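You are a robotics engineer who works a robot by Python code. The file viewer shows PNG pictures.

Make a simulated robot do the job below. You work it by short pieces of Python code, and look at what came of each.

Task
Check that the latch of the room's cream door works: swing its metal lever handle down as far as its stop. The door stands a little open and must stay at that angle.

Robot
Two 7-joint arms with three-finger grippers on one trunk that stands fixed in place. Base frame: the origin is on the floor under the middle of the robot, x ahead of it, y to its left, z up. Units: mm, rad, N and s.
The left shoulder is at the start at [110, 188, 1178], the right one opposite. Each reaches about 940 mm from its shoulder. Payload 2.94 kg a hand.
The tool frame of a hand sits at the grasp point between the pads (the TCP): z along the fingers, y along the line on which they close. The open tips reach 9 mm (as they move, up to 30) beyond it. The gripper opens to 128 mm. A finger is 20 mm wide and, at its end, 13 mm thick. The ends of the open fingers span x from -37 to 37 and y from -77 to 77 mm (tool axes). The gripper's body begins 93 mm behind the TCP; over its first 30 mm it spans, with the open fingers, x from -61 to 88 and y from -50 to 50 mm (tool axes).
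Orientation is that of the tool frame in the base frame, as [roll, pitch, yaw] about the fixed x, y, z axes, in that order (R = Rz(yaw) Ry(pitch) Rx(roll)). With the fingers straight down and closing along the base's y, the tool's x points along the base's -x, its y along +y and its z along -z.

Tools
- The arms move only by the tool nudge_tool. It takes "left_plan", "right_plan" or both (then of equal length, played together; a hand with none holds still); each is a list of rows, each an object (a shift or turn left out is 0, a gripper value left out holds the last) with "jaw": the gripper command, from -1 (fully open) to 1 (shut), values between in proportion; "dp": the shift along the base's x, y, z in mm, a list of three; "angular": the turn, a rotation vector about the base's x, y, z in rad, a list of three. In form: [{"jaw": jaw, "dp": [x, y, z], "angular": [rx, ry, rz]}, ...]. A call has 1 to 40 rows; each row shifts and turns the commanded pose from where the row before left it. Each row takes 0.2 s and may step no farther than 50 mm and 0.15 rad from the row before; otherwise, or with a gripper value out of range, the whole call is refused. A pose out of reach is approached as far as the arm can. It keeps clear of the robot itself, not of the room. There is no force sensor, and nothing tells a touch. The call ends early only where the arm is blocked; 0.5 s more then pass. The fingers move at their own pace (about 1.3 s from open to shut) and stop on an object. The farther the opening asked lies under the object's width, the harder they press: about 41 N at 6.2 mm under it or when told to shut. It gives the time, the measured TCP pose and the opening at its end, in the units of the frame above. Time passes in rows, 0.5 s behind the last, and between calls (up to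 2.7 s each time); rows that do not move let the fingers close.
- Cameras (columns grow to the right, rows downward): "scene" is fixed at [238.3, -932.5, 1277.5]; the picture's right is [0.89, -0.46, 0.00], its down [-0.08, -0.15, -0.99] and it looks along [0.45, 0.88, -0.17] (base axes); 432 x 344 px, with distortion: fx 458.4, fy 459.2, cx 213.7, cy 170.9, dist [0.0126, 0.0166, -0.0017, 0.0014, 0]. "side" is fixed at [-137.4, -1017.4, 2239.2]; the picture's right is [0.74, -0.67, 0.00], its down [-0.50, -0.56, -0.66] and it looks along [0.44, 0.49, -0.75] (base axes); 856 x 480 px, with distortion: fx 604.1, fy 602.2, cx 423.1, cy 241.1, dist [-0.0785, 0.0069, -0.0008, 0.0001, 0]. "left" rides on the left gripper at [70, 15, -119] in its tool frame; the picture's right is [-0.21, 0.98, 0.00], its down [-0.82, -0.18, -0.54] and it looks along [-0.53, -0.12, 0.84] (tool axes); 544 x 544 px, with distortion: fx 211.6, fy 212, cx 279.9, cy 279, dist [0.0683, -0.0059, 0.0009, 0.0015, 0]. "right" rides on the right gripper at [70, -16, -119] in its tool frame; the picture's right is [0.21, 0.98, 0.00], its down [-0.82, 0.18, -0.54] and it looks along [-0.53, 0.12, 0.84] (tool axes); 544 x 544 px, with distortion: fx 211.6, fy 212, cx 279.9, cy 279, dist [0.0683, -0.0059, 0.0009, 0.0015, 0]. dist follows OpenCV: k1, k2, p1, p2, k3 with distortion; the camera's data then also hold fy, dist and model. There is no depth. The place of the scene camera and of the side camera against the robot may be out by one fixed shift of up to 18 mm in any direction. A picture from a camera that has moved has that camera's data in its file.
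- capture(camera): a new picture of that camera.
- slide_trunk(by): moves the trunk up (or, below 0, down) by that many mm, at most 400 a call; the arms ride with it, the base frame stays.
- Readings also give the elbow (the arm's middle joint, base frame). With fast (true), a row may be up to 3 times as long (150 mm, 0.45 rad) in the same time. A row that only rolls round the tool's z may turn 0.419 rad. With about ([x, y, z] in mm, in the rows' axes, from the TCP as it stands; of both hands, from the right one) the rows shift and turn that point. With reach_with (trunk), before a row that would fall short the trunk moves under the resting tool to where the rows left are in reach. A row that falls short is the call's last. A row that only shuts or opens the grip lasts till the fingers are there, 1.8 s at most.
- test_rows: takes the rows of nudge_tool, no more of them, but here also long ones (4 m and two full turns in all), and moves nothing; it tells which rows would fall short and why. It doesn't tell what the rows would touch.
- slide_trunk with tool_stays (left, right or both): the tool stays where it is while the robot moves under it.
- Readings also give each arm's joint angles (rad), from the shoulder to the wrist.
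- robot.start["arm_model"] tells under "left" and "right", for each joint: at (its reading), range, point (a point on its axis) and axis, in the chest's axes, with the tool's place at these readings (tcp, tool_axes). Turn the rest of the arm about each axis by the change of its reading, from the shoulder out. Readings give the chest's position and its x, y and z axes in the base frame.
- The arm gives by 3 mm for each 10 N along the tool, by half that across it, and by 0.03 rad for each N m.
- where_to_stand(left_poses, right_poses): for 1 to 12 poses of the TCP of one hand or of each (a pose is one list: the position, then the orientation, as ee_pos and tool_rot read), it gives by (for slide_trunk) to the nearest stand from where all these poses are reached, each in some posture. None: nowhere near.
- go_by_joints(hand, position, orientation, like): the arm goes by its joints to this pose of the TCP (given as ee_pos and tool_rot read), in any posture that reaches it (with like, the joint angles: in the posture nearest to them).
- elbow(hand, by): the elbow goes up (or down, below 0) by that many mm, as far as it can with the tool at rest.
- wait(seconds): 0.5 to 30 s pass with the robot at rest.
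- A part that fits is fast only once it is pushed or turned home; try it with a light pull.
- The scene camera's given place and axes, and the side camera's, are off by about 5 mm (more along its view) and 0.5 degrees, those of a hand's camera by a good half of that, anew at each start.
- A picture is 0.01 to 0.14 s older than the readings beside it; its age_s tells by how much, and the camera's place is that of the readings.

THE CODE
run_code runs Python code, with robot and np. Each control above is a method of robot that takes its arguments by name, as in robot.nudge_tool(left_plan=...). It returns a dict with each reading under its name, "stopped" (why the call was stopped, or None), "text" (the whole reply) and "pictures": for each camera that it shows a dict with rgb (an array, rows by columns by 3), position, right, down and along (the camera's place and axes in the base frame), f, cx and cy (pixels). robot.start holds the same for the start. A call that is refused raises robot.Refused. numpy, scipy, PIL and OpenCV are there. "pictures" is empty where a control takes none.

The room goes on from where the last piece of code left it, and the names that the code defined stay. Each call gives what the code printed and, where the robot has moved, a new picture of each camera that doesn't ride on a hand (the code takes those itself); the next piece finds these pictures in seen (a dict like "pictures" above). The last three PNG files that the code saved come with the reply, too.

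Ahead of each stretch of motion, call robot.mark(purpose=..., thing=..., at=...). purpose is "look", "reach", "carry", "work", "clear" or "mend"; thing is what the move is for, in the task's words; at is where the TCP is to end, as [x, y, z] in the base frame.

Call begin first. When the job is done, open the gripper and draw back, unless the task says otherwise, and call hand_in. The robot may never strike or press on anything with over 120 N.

Request:
begin()

```text
The code runs in /workdir/runs/start0.
time_s: 0.0
left_ee_pos: [487.3, -29.8, 1193.2]
left_tool_rot: [3.141, 0.001, -3.141]
left_opening: 127.9
left_joint angles: [2.264, 0.805, -0.913, 1.721, -1.227, 2.004, -1.593]
left_elbow: [448.4, 269.0, 1279.5]
right_ee_pos: [358.3, -477.5, 1171.3]
right_tool_rot: [-3.141, 0.002, 3.14]
right_opening: 127.9
right_joint angles: [1.257, 2.555, -0.752, 1.908, 2.327, -1.517, -0.016]
right_elbow: [20.9, -451.0, 1406.1]
trunk travel left (down, up): [-375.0, 172.0]
chest position: [60.7, 0.5, 1167.2]
chest axes: [[0.861, 0.0, -0.5086], [0.0, 1.0, 0.0], [0.5086, 0.0, 0.861]]
at 0 s; pictures: scene, side
```

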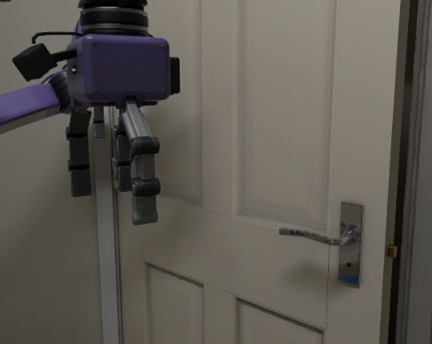

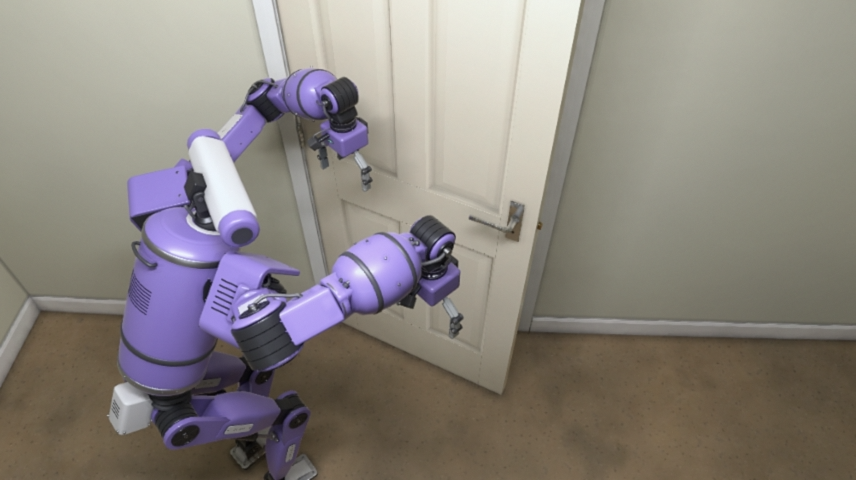

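```python
import cv2, json
from PIL import Image
print(robot.start.keys())
for k,v in robot.start.items():
    if k not in('pictures',): print(k, v if k!='text' else '')
P={}
for c in ['scene','side','left','right']:
    r=robot.capture(camera=c)
    p=r['pictures'][c]; P[c]=p
    print(c,{k:v for k,v in p.items() if k!='rgb'})
def crop(p,x0,y0,x1,y1,s,name):
    im=Image.fromarray(p['rgb'][y0:y1,x0:x1]).resize(((x1-x0)*s,(y1-y0)*s),Image.BICUBIC); im.save(name)
crop(P['scene'],260,180,420,310,7,'a.png')
crop(P['side'],450,180,570,260,9,'b.png')
Image.fromarray(np.hstack([P['left']['rgb'],P['right']['rgb']])).save('c.png')
```

```text
dict_keys(['stopped', 'text', 'time_s', 'left_ee_pos', 'left_tool_rot', 'left_opening', 'left_joint angles', 'left_elbow', 'right_ee_pos', 'right_tool_rot', 'right_opening', 'right_joint angles', 'right_elbow', 'trunk travel left (down, up)', 'chest position', 'chest axes', 'pictures', 'arm_model'])
stopped None
text 
time_s 0.0
left_ee_pos [487.3, -29.8, 1193.2]
left_tool_rot [3.141, 0.001, -3.141]
left_opening 127.9
left_joint angles [2.264, 0.805, -0.913, 1.721, -1.227, 2.004, -1.593]
left_elbow [448.4, 269.0, 1279.5]
right_ee_pos [358.3, -477.5, 1171.3]
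right_tool_rot [-3.141, 0.002, 3.14]
right_opening 127.9
right_joint angles [1.257, 2.555, -0.752, 1.908, 2.327, -1.517, -0.016]
right_elbow [20.9, -451.0, 1406.1]
trunk travel left (down, up) [-375.0, 172.0]
chest position [60.7, 0.5, 1167.2]
chest axes [[0.861, 0.0, -0.5086], [0.0, 1.0, 0.0], [0.5086, 0.0, 0.861]]
arm_model {'left': {'at': [2.26387, 0.80477, -0.91281, 1.7202, -1.22627, 2.00381, -1.59349], 'range': [[-1.15192, 2.96706], [-0.40143, 2.56563], [-2.56563, 2.56563], [0.03491, 2.51327], [-2.86234, 2.86234], [-2.00713, 2.00713], [-3.00197, 3.00197]], 'point': [[20.0, 125.6, 0.0], [36.6, 188.1, 33.8], [110.1, 220.5, 107.7], [278.7, 268.9, 295.2], [278.0, 176.4, 358.4], [233.4, -30.9, 443.4], [261.3, -30.9, 396.1]], 'axis': [[0.0, -0.9553, -0.2955], [-0.6389, -0.2273, 0.7349], [-0.6733, -0.2968, -0.6772], [0.7331, -0.3873, -0.5591], [0.1954, 0.9073, -0.3722], [0.8608, 0.0232, 0.5085], [-0.5086, 0.0002, 0.861]], 'slides': [False, False, False, False, False, False, False], 'tcp': [354.4, -30.9, 238.5], 'tool_axes': [[-0.861, -0.0005, -0.5086], [-0.0004, 1.0, -0.0004], [0.5086, -0.0002, -0.861]]}, 'right': {'at': [1.25716, 2.55446, -0.75259, 1.90695, 2.32565, -1.51687, -0.01536], 'range': [[-1.15192, 2.96706], [-0.40143, 2.56563], [-2.56563, 2.56563], [0.03491, 2.51327], [-2.86234, 2.86234], [-2.00713, 2.00713], [-3.00197, 3.00197]], 'point': [[20.0, -125.6, 0.0], [40.5, -194.2, 14.2], [-25.1, -268.8, 59.6], [-155.4, -450.8, 185.2], [-70.3, -475.3, 253.7], [132.3, -479.0, 359.4], [160.3, -478.9, 312.0]], 'axis': [[0.0, -0.9553, 0.2955], [-0.3085, -0.2811, -0.9087], [-0.6009, -0.683, 0.4153], [-0.3274, 0.6842, 0.6517], [0.8866, -0.016, 0.4622], [-0.0136, -0.9999, -0.0085], [0.5094, 0.0004, -0.8605]], 'slides': [False, False, False, False, False, False, False], 'tcp':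 [253.5, -478.9, 154.5], 'tool_axes': [[-0.8605, 0.0007, -0.5094], [0.0004, 1.0, 0.0007], [0.5094, 0.0004, -0.8605]]}}
scene {'position': array([ 238.3, -932.5, 1277.5]), 'right': array([ 0.8897, -0.4565,  0.    ]), 'down': array([-0.0763, -0.1487, -0.9859]), 'along': array([ 0.4501,  0.8772, -0.1671]), 'f': 458.4, 'cx': 213.7, 'cy': 170.9, 'fy': 459.2, 'dist': array([ 0.0126,  0.0166, -0.0017,  0.0014,  0.    ]), 'model': 'radial', 'age_s': 0.045}
side {'position': array([ -137.4, -1017.4,  2239.2]), 'right': array([ 0.7402, -0.6724,  0.    ]), 'down': array([-0.5041, -0.555 , -0.6617]), 'along': array([ 0.4449,  0.4898, -0.7497]), 'f': 604.1, 'cx': 423.1, 'cy': 241.1, 'fy': 602.2, 'dist': array([-0.0785,  0.0069, -0.0008,  0.0001,  0.    ]), 'model': 'radial', 'age_s': 0.027}
left {'position': array([ 417.3,  -14.3, 1312.7]), 'right': array([ 0.2159,  0.9764, -0.0013]), 'down': array([ 0.8206, -0.1807,  0.5421]), 'along': array([ 0.5291, -0.1181, -0.8403]), 'f': 211.6, 'cx': 279.9, 'cy': 279.0, 'fy': 212.0, 'dist': array([ 0.0683, -0.0059,  0.0009,  0.0015,  0.    ]), 'model': 'radial', 'age_s': 0.042}
right {'position': array([ 287.1, -494.5, 1291.2]), 'right': array([-0.214 ,  0.9768,  0.0015]), 'down': array([0.821 , 0.1791, 0.5422]), 'along': array([ 0.5293,  0.1172, -0.8403]), 'f': 211.6, 'cx': 279.9, 'cy': 279.0, 'fy': 212.0, 'dist': array([ 0.0683, -0.0059,  0.0009,  0.0015,  0.    ]), 'model': 'radial', 'age_s': 0.046}
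at 0 s; pictures: a.png, b.png, c.png
```

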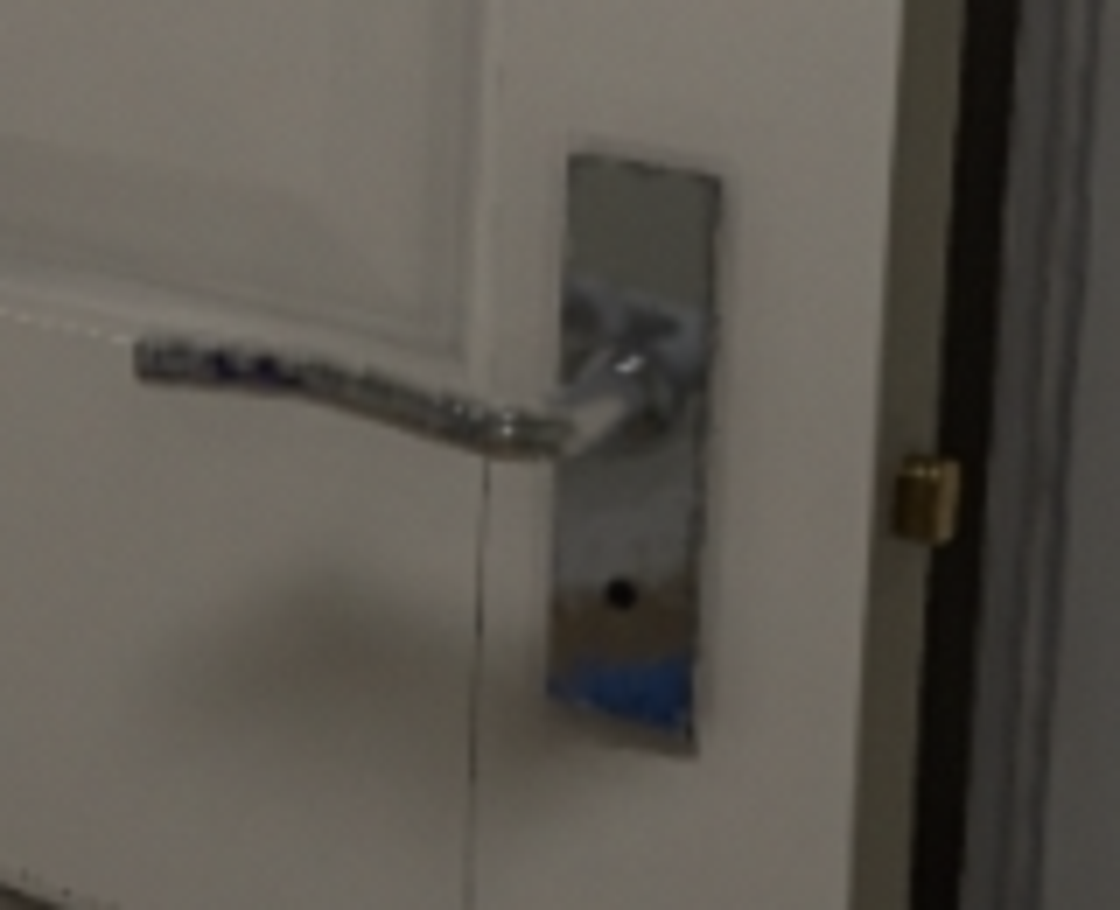

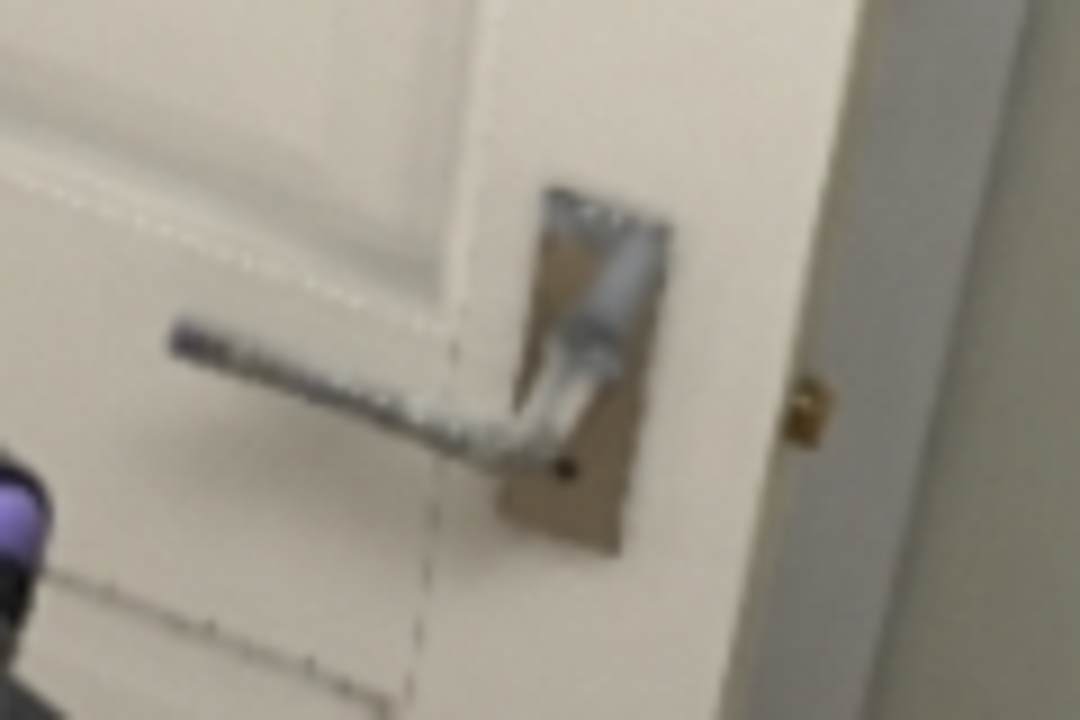

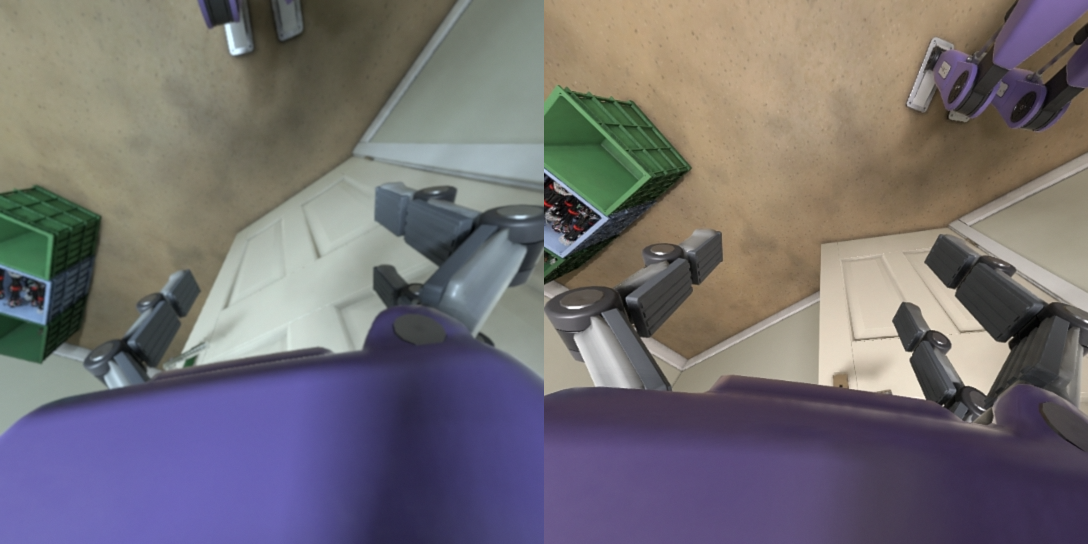

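```python
def ray(p,u,v):
    K=np.array([[p['f'],0,p['cx']],[0,p['fy'],p['cy']],[0,0,1.]])
    x,y=cv2.undistortPoints(np.array([[[u,v]]],float),K,np.array(p['dist']))[0,0]
    d=x*p['right']+y*p['down']+p['along']; return np.array(p['position']),d/np.linalg.norm(d)
def proj(p,X):
    X=np.atleast_2d(np.array(X,float))-p['position']
    Xc=np.stack([X@p['right'],X@p['down'],X@p['along']],1)
    K=np.array([[p['f'],0,p['cx']],[0,p['fy'],p['cy']],[0,0,1.]])
    return cv2.projectPoints(Xc,np.zeros(3),np.zeros(3),K,np.array(p['dist']))[0][:,0]
def tri(rays):
    A=np.zeros((3,3));b=np.zeros(3)
    for o,d in rays:
        M=np.eye(3)-np.outer(d,d);A+=M;b+=M@o
    X=np.linalg.solve(A,b)
    return X,[round(float(np.linalg.norm(np.cross(X-o,d))),1) for o,d in rays]
def uc(X,Y,x0,y0,s): return x0+(X+.5)/s-.5,y0+(Y+.5)/s-.5
pts={'TL':((570,153),(548,188)),'TR':((722,178),(672,230)),'BR':((695,757),(620,555)),'BL':((548,715),(497,512)),'tip':((138,360),(172,338)),'elbow':((560,438),(535,460)),'key':((620,594),(565,467)),'latch':((925,500),(808,412)),'base':((635,375),(588,345))}
T={}
for k,(a,b) in pts.items():
    X,e=tri([ray(P['scene'],*uc(*a,260,180,7)),ray(P['side'],*uc(*b,450,180,9))]);T[k]=X;print(k,X.round(1),e)
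def onz(p,u,v,z):
    o,d=ray(p,u,v);return o+d*(z-o[2])/d[2]
print(onz(P['side'],502,394,8),onz(P['side'],380,338,8))
print(onz(P['right'],821-544,243,8),onz(P['right'],948-544,227,8))
print(onz(P['left'],236,233,8),onz(P['left'],354,156,8))
crop(P['right'],250,200,450,420,5,'a.png')
crop(P['left'],140,130,400,400,4,'b.png')
crop(P['side'],240,0,640,420,3,'c.png')
```

```text
TL [ 822.2 -310.7 1082.3] [2.5, 2.5]
TR [ 837.6 -347.8 1081.8] [1.9, 1.9]
BR [ 845.8 -343.1  923.1] [3.1, 3.1]
BL [ 830.6 -303.6  922.7] [2.8, 2.8]
tip [ 738.7 -238.1 1018.3] [2.9, 2.9]
elbow [ 783.  -351.7 1022.6] [1.0, 1.0]
key [ 829.4 -328.7  966.1] [2.2, 2.2]
latch [ 876.7 -383.2 1001.4] [1.8, 1.8]
base [ 826.6 -332.3 1027.3] [1.8, 1.8]
[ 866.20497416 -387.40341251    8.        ] [671.7276892  150.57150948   8.        ]
[ 828.08009827 -393.43631543    8.        ] [566.0973293  342.07391986   8.        ]
[ 836.17000678 -397.01980857    8.        ] [575.75197628 344.90669733   8.        ]
at 0 s; pictures: a.png, b.png, c.png
```

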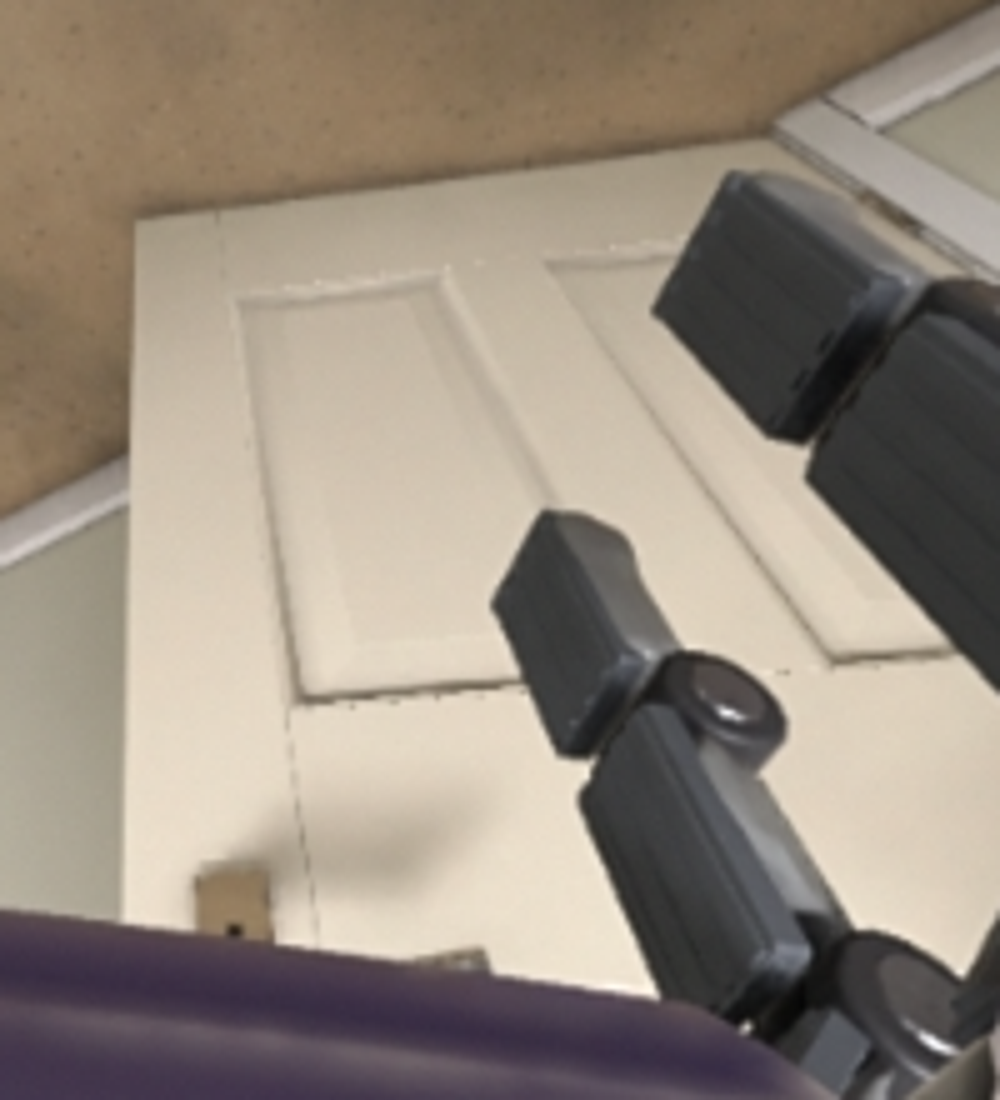

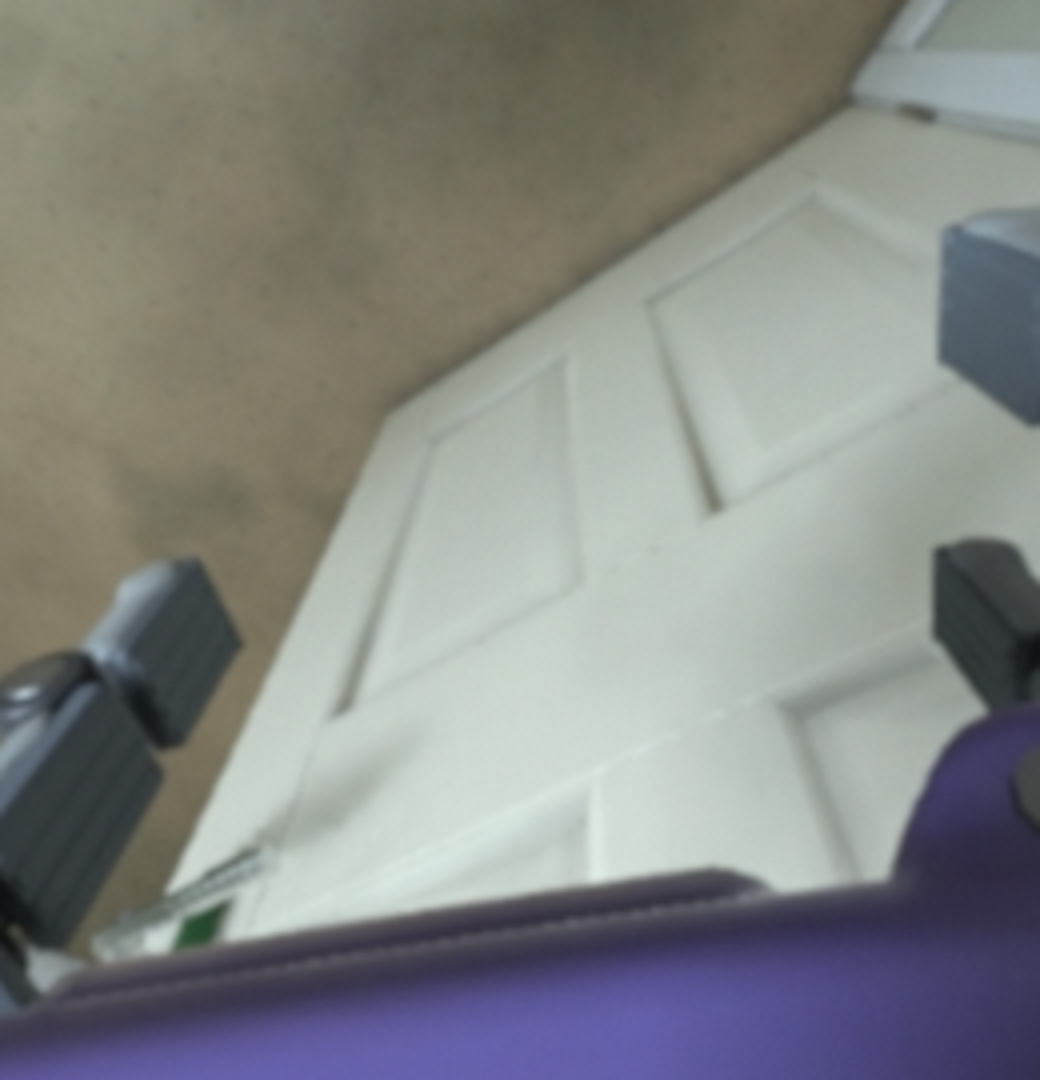

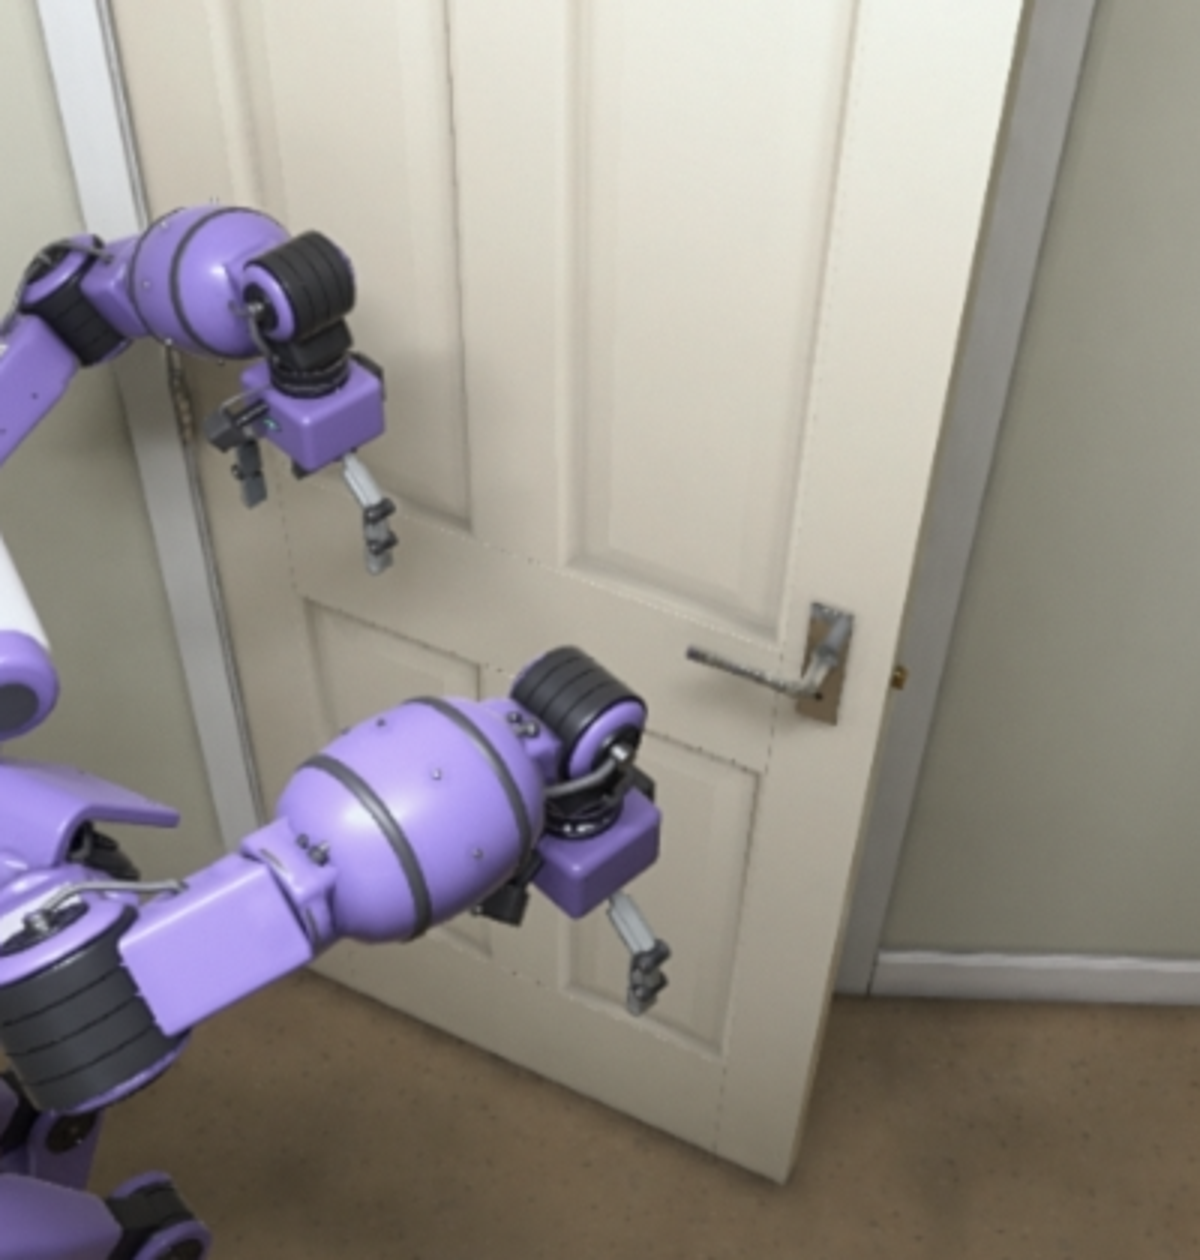

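```python
from scipy.spatial.transform import Rotation as Rot
def RM(rpy): return Rot.from_euler('xyz',rpy).as_matrix()
def frame(a):
    n=np.array([np.cos(a),np.sin(a),0]);d=np.array([-np.sin(a),np.cos(a),0]);return n,d
n,d=frame(np.radians(19.5));up=np.array([0,0,1.])
RA=np.stack([d,up,n],1)
G=np.array([760,-286,1021.]);pre=G-130*n
def rows_from(poses,p0,R0,jaws=None):
    rows=[]
    for i,(p,R) in enumerate(poses):
        r={'dp':(p-p0).tolist(),'angular':Rot.from_matrix(R@R0.T).as_rotvec().tolist()}
        if jaws is not None: r['jaw']=float(jaws[i])
        rows.append(r);p0,R0=p,R
    return rows
def ease(N,k=3):
    w=np.array([min(1,(i+.7)/k,(N-i-.3)/k) for i in range(N)]);return np.cumsum(w)/w.sum()
def line(p0,R0,p1,R1,N,k=3):
    rv=Rot.from_matrix(R1@R0.T).as_rotvec()
    return [(p0+(p1-p0)*s,Rot.from_rotvec(rv*s).as_matrix()@R0) for s in ease(N,k)]
p0=np.array(robot.start['right_ee_pos']);R0=RM(robot.start['right_tool_rot'])
print(Rot.from_matrix(RA@R0.T).magnitude())
N=20
po=line(p0,R0,pre,RA,N)
rows1=rows_from(po,p0,R0,np.linspace(-1,-0.1,N))
print(max(np.linalg.norm(r['angular']) for r in rows1))
piv=G-70*d
def arc(th,G,piv,RA,n):
    Q=Rot.from_rotvec(-n*th).as_matrix();return piv+Q@(G-piv),Q@RA
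po2=po+[(G,RA)]+[arc(np.radians(t),G,piv,RA,n) for t in range(10,71,10)]
print(robot.test_rows(right_plan=rows_from(po2,p0,R0))['text'])
```

```text
1.9090074059960602
0.10971306931011854
right hand would fall short: row 17, 18, 19, 20, 21, 22, 23, 24, 25, 26, 27, 28 (row 17: joint 3, 5 at its end (1 is at the shoulder); short by 18.0 mm and 0.105 rad; another posture of the arm reaches the last pose; with reach_with the robot looks for a place from which the rows are in reach)
at 0 s; pictures: scene, side
```

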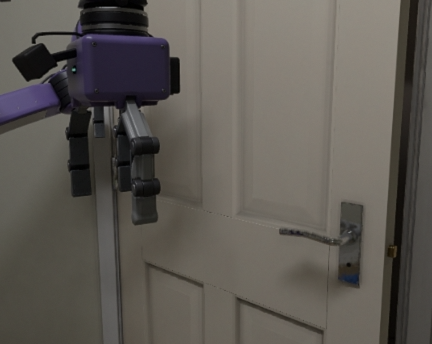

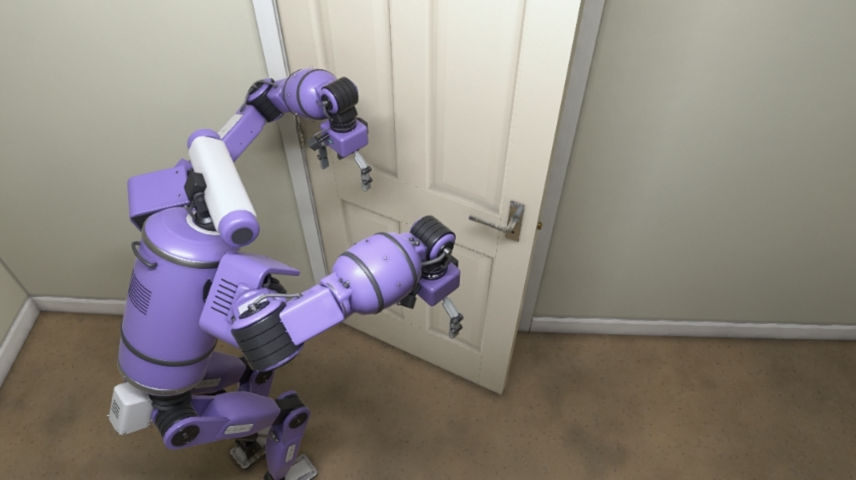

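```python
from scipy.optimize import least_squares
AM=robot.start['arm_model']['right']
cp=np.array(robot.start['chest position']);CA=np.array(robot.start['chest axes']).T
q0=np.array(AM['at']);lim=np.array(AM['range'])
def fk(q,cp=cp,CA=CA,AM=AM):
    R=np.eye(3);t=np.zeros(3);pts=[]
    for i in range(7):
        a=np.array(AM['axis'][i]);a/=np.linalg.norm(a);p=np.array(AM['point'][i])
        pts.append(cp+CA@(R@p+t))
        Q=Rot.from_rotvec(a*(q[i]-AM['at'][i])).as_matrix()
        t=t+R@(p-Q@p);R=R@Q
    return cp+CA@(R@np.array(AM['tcp'])+t),CA@R@np.array(AM['tool_axes']).T,np.array(pts)
print(fk(q0))
def ik(p,R,qs,w=0.002):
    def f(q):
        a,B,_=fk(q);return np.r_[(a-p)/100,Rot.from_matrix(B@R.T).as_rotvec(),w*(q-qs)]
    s=least_squares(f,np.clip(qs,lim[:,0]+.02,lim[:,1]-.02),bounds=(lim[:,0]+.01,lim[:,1]-.01))
    return s.x,np.linalg.norm(s.fun[:6])
rng=np.random.default_rng(0)
RB=np.stack([-d,-up,n],1)
for name,Rg in(('A',RA),('B',RB)):
    sols=[]
    for i in range(40):
        qs=q0+rng.normal(size=7)*(0 if i==0 else 1.2)
        q,e=ik(pre,Rg,qs)
        if e<2e-3: sols.append(q)
    sols.sort(key=lambda q:np.linalg.norm(q-q0))
    print(name)
    for q in sols[:14]: print(q.round(2),np.linalg.norm(q-q0).round(2),fk(q)[2][3].round(0))
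```

```text
(array([ 357.5422, -478.4   , 1171.2944]), array([[-9.9997134e-01,  7.0042000e-04,  9.4310000e-04],
       [ 7.0000000e-04,  1.0000000e+00,  4.0000000e-04],
       [-9.4310000e-04,  3.9926000e-04, -9.9997134e-01]]), array([[  77.92   , -125.1    , 1157.028  ],
       [ 102.79262, -193.7    , 1158.8279 ],
       [  69.40146, -268.3    , 1231.28146],
       [  21.09332, -450.3    , 1405.69364],
       [ 129.20352, -474.8    , 1421.39028],
       [ 357.40114, -478.5    , 1409.35562],
       [ 357.4015 , -478.4    , 1354.30342]]))
A
[0.24 1.26 0.13 2.06 2.74 0.15 0.03] 2.54 [ 103. -542. 1034.]
[0.24 1.26 0.13 2.06 2.76 0.15 0.01] 2.55 [ 103. -542. 1033.]
[ 0.24  1.25  0.14  2.06  2.79  0.15 -0.03] 2.55 [ 103. -541. 1031.]
[0.22 1.38 0.07 2.06 2.28 0.23 0.56] 2.56 [ 112. -552. 1071.]
[ 0.25  1.24  0.14  2.06  2.85  0.15 -0.09] 2.57 [ 102. -540. 1028.]
[ 0.25  1.24  0.14  2.06  2.85  0.15 -0.09] 2.57 [ 102. -540. 1028.]
[ 0.25  1.24  0.14  2.06  2.85  0.15 -0.09] 2.57 [ 102. -540. 1028.]
[0.21 1.46 0.02 2.06 2.13 0.3  0.77] 2.62 [ 120. -557. 1099.]
[ 0.84  1.85 -0.89  2.09  1.96  0.69  1.19] 2.68 [ 179. -545. 1222.]
[ 0.67  1.83 -0.69  2.09  1.97  0.67  1.17] 2.69 [ 175. -547. 1216.]
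[ 1.04  1.86 -1.1   2.1   1.96  0.71  1.2 ] 2.69 [ 182. -544. 1227.]
[ 1.09  1.86 -1.16  2.1   1.95  0.71  1.2 ] 2.7 [ 183. -543. 1228.]
[ 1.17  1.86 -1.24  2.1   1.95  0.72  1.2 ] 2.72 [ 184. -543. 1230.]
[ 0.26  1.68 -0.17  2.06  1.99  0.51  1.05] 2.73 [ 148. -557. 1168.]
B
[ 0.93  1.85 -0.98  2.1   1.96  0.7  -1.95] 3.08 [ 180. -544. 1224.]
[ 1.    1.86 -1.06  2.1   1.96  0.71 -1.95] 3.08 [ 182. -544. 1226.]
[ 0.69  1.83 -0.72  2.09  1.97  0.67 -1.97] 3.1 [ 175. -547. 1217.]
[ 0.54  1.81 -0.55  2.08  1.97  0.65 -1.98] 3.13 [ 171. -549. 1209.]
[ 0.3   1.05  0.24  2.06  0.8  -0.21 -1.31] 3.14 [  96. -512.  968.]
[ 0.3   1.03  0.24  2.07  0.85 -0.22 -1.37] 3.15 [  96. -508.  963.]
[ 0.46  1.79 -0.46  2.07  1.98  0.63 -2.  ] 3.16 [ 167. -550. 1204.]
[ 0.27  1.14  0.2   2.06  0.45 -0.16 -0.9 ] 3.17 [  97. -525.  993.]
[ 1.47  1.86 -1.56  2.11  1.93  0.74 -1.93] 3.18 [ 188. -541. 1235.]
[ 1.57  1.86 -1.67  2.11  1.93  0.74 -1.93] 3.22 [ 189. -540. 1237.]
[ 0.35  0.9   0.31  2.07  1.07 -0.35 -1.68] 3.23 [  98. -480.  923.]
[ 0.37  0.85  0.34  2.07  1.1  -0.4  -1.74] 3.26 [ 100. -469.  910.]
[ 0.24  1.63 -0.11  2.06  2.01  0.46 -2.14] 3.3 [ 140. -559. 1151.]
[ 1.75  1.86 -1.86  2.1   1.92  0.75 -1.92] 3.31 [ 191. -539. 1240.]
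at 0 s; pictures: none, as the robot has not moved
```

```python
np.set_printoptions(suppress=True,linewidth=160)
for qs in ([0.6,1.75,-0.6,2.08,1.97,0.62,1.13],[0.26,1.68,-0.17,2.06,1.99,0.51,1.05],[0.6,0.6,0.4,2.06,1.2,-0.5,1.4]):
    q,e=ik(pre,RA,np.array(qs));print('pre',q.round(2),round(e,4),fk(q)[2][3].round())
    qp=q.copy()
    for s in np.linspace(0,1,9):
        a,B,pp=fk(q0+(qp-q0)*s);print('   ',a.round(),B[:,2].round(2),'to lever plane',round((G-a)@n),'elbow',pp[3].round())
    for p,R in [(G-65*n,RA),(G,RA)]+[arc(np.radians(t),G,piv,RA,n) for t in range(15,76,15)]:
        q,e=ik(p,R,q);print(q.round(2),round(e,4),fk(q)[2][3].round())
    qp_=qp
    pth=[fk(q0+(qp-q0)*s)[:2] for s in ease(22)]
    pth+= [(G,RA)]+[arc(np.radians(t),G,piv,RA,n) for t in range(10,71,10)]
    print(robot.test_rows(right_plan=rows_from(pth,p0,R0))['text'])
```

```text
pre [ 0.58  1.82 -0.6   2.08  1.97  0.66  1.16] 0.0 [ 172. -548. 1212.]
    [ 358. -478. 1171.] [ 0.  0. -1.] to lever plane 444 elbow [  21. -450. 1406.]
    [ 429. -468. 1129.] [ 0.17  0.02 -0.99] to lever plane 372 elbow [  54. -466. 1397.]
    [ 493. -449. 1090.] [ 0.33  0.07 -0.94] to lever plane 306 elbow [  85. -482. 1383.]
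    [ 547. -423. 1058.] [ 0.48  0.15 -0.86] to lever plane 247 elbow [ 112. -496. 1363.]
    [ 589. -394. 1033.] [ 0.62  0.24 -0.75] to lever plane 197 elbow [ 135. -509. 1339.]
    [ 619. -366. 1018.] [ 0.73  0.32 -0.6 ] to lever plane 159 elbow [ 153. -521. 1311.]
    [ 638. -343. 1012.] [ 0.83  0.37 -0.42] to lever plane 135 elbow [ 165. -532. 1280.]
    [ 644. -330. 1014.] [ 0.9   0.38 -0.21] to lever plane 124 elbow [ 172. -541. 1247.]
    [ 637. -329. 1021.] [0.94 0.33 0.  ] to lever plane 130 elbow [ 172. -548. 1212.]
[ 0.83  1.62 -0.66  1.95  2.11  0.47  0.95] 0.0 [ 204. -545. 1148.]
[ 1.06  1.46 -0.78  1.79  2.22  0.36  0.79] 0.0 [ 251. -524. 1111.]
[ 1.07  1.45 -0.83  1.76  2.12  0.39  0.62] 0.0 [ 255. -522. 1107.]
[ 1.09  1.44 -0.88  1.72  2.01  0.41  0.47] 0.0 [ 258. -520. 1103.]
[ 1.1   1.43 -0.92  1.67  1.9   0.42  0.32] 0.0 [ 260. -518. 1100.]
[ 1.11  1.42 -0.96  1.62  1.78  0.44  0.18] 0.0 [ 263. -516. 1099.]
[ 1.13  1.42 -0.99  1.56  1.67  0.45  0.05] 0.0 [ 265. -515. 1099.]
every row is in reach
pre [ 0.26  1.68 -0.17  2.06  1.99  0.51  1.05] 0.0 [ 147. -557. 1167.]
    [ 358. -478. 1171.] [ 0.  0. -1.] to lever plane 444 elbow [  21. -450. 1406.]
    [ 434. -458. 1128.] [ 0.14  0.02 -0.99] to lever plane 365 elbow [  64. -467. 1397.]
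    [ 499. -426. 1085.] [ 0.29  0.1  -0.95] to lever plane 293 elbow [ 102. -484. 1380.]
    [ 551. -389. 1048.] [ 0.42  0.2  -0.88] to lever plane 231 elbow [ 133. -500. 1354.]
    [ 591. -351. 1021.] [ 0.55  0.32 -0.77] to lever plane 181 elbow [ 156. -515. 1321.]
    [ 619. -320. 1006.] [ 0.67  0.41 -0.62] to lever plane 144 elbow [ 169. -529. 1285.]
    [ 637. -304. 1003.] [ 0.78  0.46 -0.43] to lever plane 122 elbow [ 172. -541. 1245.]
    [ 643. -306. 1009.] [ 0.87  0.44 -0.21] to lever plane 117 elbow [ 165. -551. 1205.]
    [ 637. -329. 1021.] [0.94 0.33 0.  ] to lever plane 130 elbow [ 147. -557. 1167.]
[ 0.67  1.53 -0.43  1.94  2.18  0.37  0.79] 0.0 [ 191. -546. 1114.]
[ 0.96  1.41 -0.63  1.78  2.31  0.31  0.64] 0.0 [ 245. -523. 1088.]
[ 0.97  1.4  -0.68  1.76  2.18  0.33  0.5 ] 0.0 [ 247. -521. 1084.]
[ 0.98  1.39 -0.72  1.72  2.04  0.34  0.37] 0.0 [ 249. -519. 1081.]
[ 0.99  1.38 -0.76  1.67  1.9   0.35  0.26] 0.0 [ 251. -518. 1079.]
[ 1.01  1.38 -0.8   1.61  1.76  0.37  0.15] 0.0 [ 254. -516. 1078.]
[ 1.03  1.38 -0.84  1.55  1.62  0.38  0.04] 0.0 [ 257. -515. 1080.]
every row is in reach
pre [ 0.43  0.71  0.41  2.07  1.16 -0.55  1.25] 0.0 [ 110. -432.  875.]
    [ 358. -478. 1171.] [ 0.  0. -1.] to lever plane 444 elbow [  21. -450. 1406.]
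    [ 438. -444. 1116.] [ 0.07  0.   -1.  ] to lever plane 356 elbow [  87. -490. 1371.]
    [ 504. -389. 1064.] [ 0.17  0.09 -0.98] to lever plane 276 elbow [ 143. -520. 1317.]
    [ 554. -325. 1026.] [ 0.29  0.25 -0.92] to lever plane 207 elbow [ 184. -538. 1248.]
    [ 591. -267. 1008.] [ 0.42  0.42 -0.81] to lever plane 153 elbow [ 206. -544. 1168.]
    [ 618. -229. 1009.] [ 0.55  0.56 -0.62] to lever plane 114 elbow [ 208. -536. 1085.]
    [ 638. -225. 1020.] [ 0.69  0.61 -0.4 ] to lever plane 94 elbow [ 191. -515. 1005.]
    [ 648. -260. 1028.] [ 0.83  0.53 -0.18] to lever plane 97 elbow [ 157. -480.  933.]
    [ 637. -329. 1021.] [0.94 0.33 0.  ] to lever plane 130 elbow [ 110. -432.  875.]
[ 0.61  0.69  0.32  1.94  1.06 -0.56  1.26] 0.0 [ 173. -412.  871.]
[ 0.78  0.66  0.23  1.77  1.01 -0.55  1.24] 0.0 [ 231. -390.  877.]
[ 0.75  0.75  0.14  1.74  1.03 -0.42  1.03] 0.0 [ 221. -416.  892.]
[ 0.73  0.86  0.02  1.7   1.05 -0.28  0.85] 0.0 [ 216. -445.  916.]
[ 0.73  0.99 -0.11  1.65  1.01 -0.13  0.74] 0.0 [ 217. -471.  947.]
[ 0.75  1.07 -0.22  1.6   0.93 -0.01  0.64] 0.0 [ 221. -486.  972.]
[ 0.78  1.13 -0.3   1.54  0.82  0.07  0.55] 0.0 [ 227. -494.  989.]
every row is in reach
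at 0 s; pictures: scene, side
```

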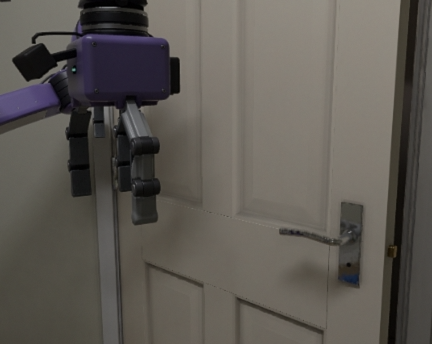

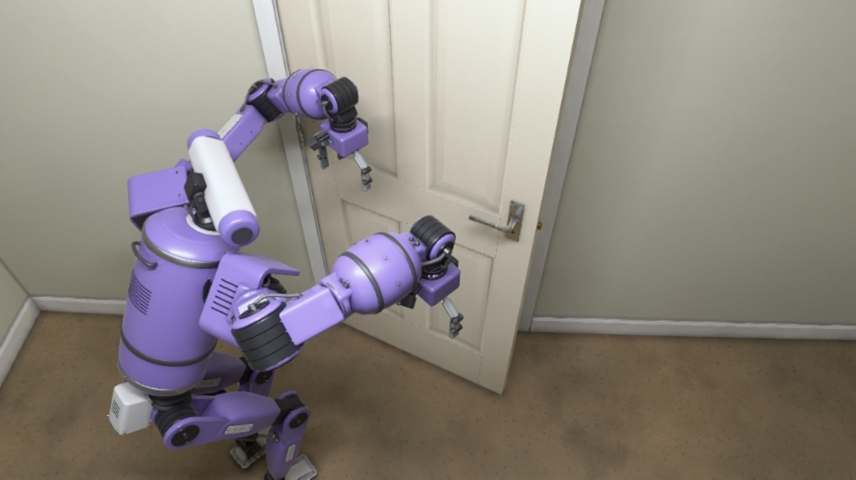

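```python
qp,e=ik(pre,RA,np.array([0.6,1.75,-0.6,2.08,1.97,0.62,1.13]))
N=20
ss=ease(N)
off=p0-fk(q0)[0]
pth=[]
for s in ss:
    a,B,_=fk(q0+(qp-q0)*s)
    U,_,Vt=np.linalg.svd(B);pth.append((a+off*(1-s),U@Vt))
pth[-1]=(pre,RA)
rows=rows_from(pth,p0,R0,np.linspace(-1,-0.1,N))
print(max(np.linalg.norm(r['angular']) for r in rows),max(np.linalg.norm(r['dp']) for r in rows))
robot.mark(purpose='reach',thing="the door's metal lever handle",at=pre.tolist())
r=robot.nudge_tool(right_plan=rows);print(r['text'])
cmd=(pre.copy(),RA.copy())
H1=robot.capture(camera='right')['pictures']['right']
crop(H1,0,0,544,544,2,'a.png')
```

```text
0.14213667998156518 37.02879357858142
time_s: 4.7
left_ee_pos: [487.3, -29.9, 1193.2]
left_tool_rot: [3.141, 0.001, -3.141]
left_opening: 127.9
left_joint angles: [2.264, 0.805, -0.913, 1.721, -1.227, 2.004, -1.593]
left_elbow: [448.4, 269.0, 1279.5]
right_ee_pos: [635.4, -330.5, 1022.2]
right_tool_rot: [1.57, 0.001, 1.912]
right_opening: 69.9
right_joint angles: [0.782, 1.847, -0.826, 2.093, 1.962, 0.693, 1.185]
right_elbow: [179.4, -545.9, 1222.2]
right joints allow a turn about the tool's z of: [1.745, -4.189]
trunk travel left (down, up): [-375.0, 172.0]
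chest position: [60.7, 0.4, 1167.5]
chest axes: [[0.8612, 0.0, -0.5083], [0.0, 1.0, 0.0001], [0.5083, -0.0001, 0.8612]]
at 5 s; pictures: scene, side, a.png
```

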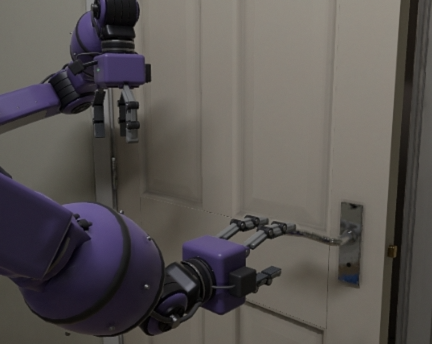

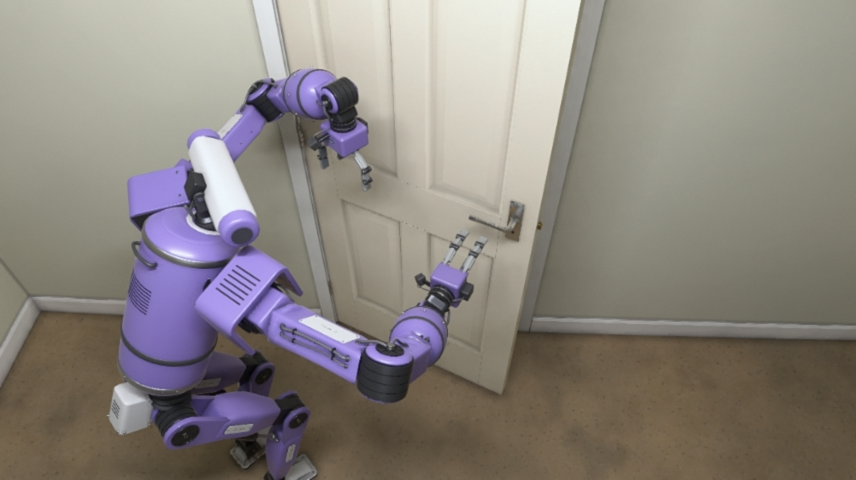

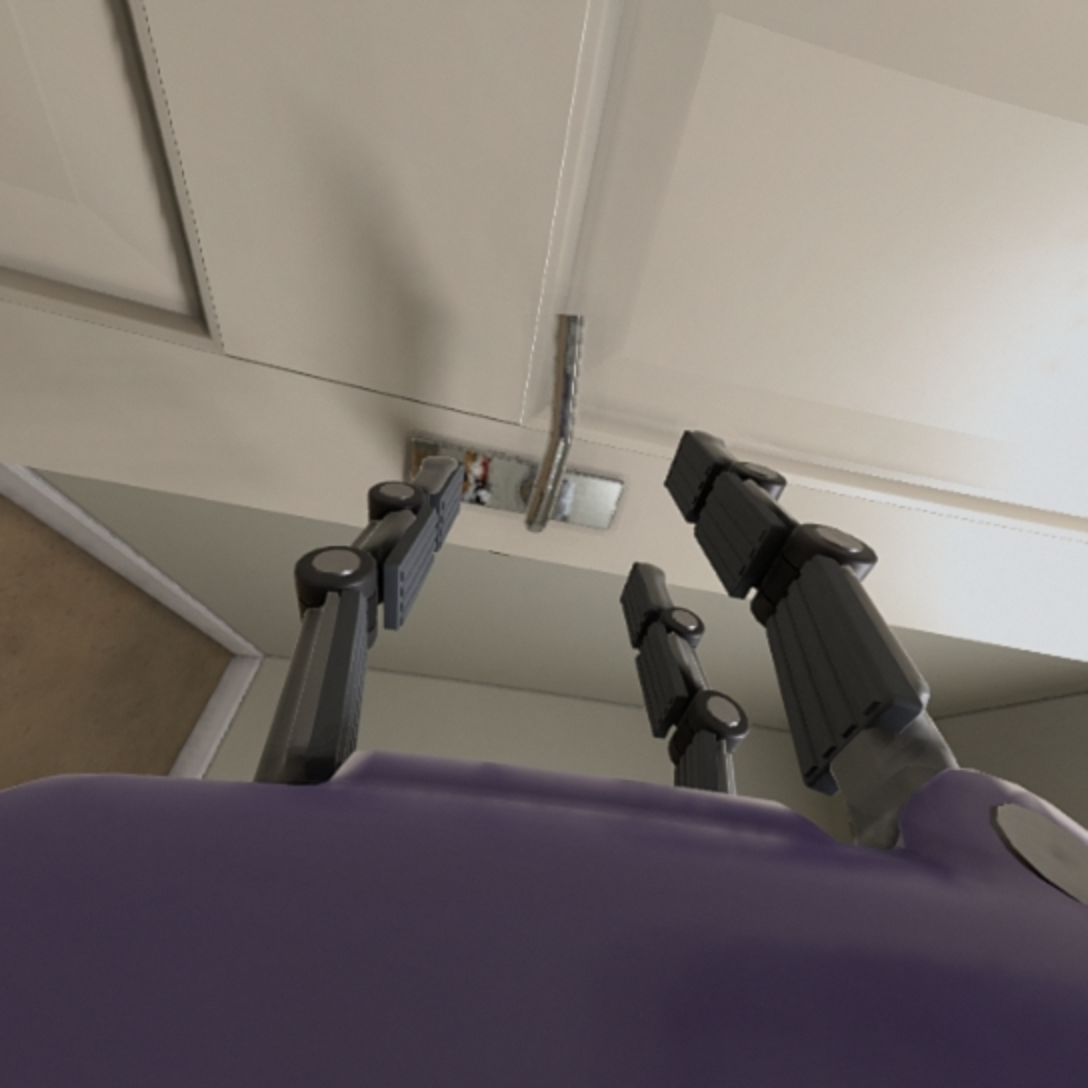

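```python
print({k:v for k,v in H1.items() if k!='rgb'})
for k in T: print(k,proj(H1,T[k]).round(1))
crop(H1,190,145,330,285,8,'a.png')
S1=dict(seen)
crop(S1['side'],410,190,550,310,8,'b.png')
crop(S1['scene'],220,190,400,310,6,'c.png')
```

```text
{'position': array([ 500.7, -304.7, 1005.6]), 'right': array([-0.0739,  0.2029,  0.9765]), 'down': array([-0.2347, -0.9551,  0.1807]), 'along': array([ 0.9693, -0.2158,  0.1182]), 'f': 211.6, 'cx': 279.9, 'cy': 279.0, 'fy': 212.0, 'dist': array([ 0.0683, -0.0059,  0.0009,  0.0015,  0.    ]), 'model': 'radial', 'age_s': 0.051}
TL [[312.9 242.1]]
TR [[305.  264.1]]
BR [[207. 241.]]
BL [[207.3 214.3]]
tip [[288.2 163. ]]
elbow [[269.7 265.4]]
key [[234.8 238.1]]
latch [[253.3 271.2]]
base [[274.4 248.8]]
at 5 s; pictures: a.png, b.png, c.png
```

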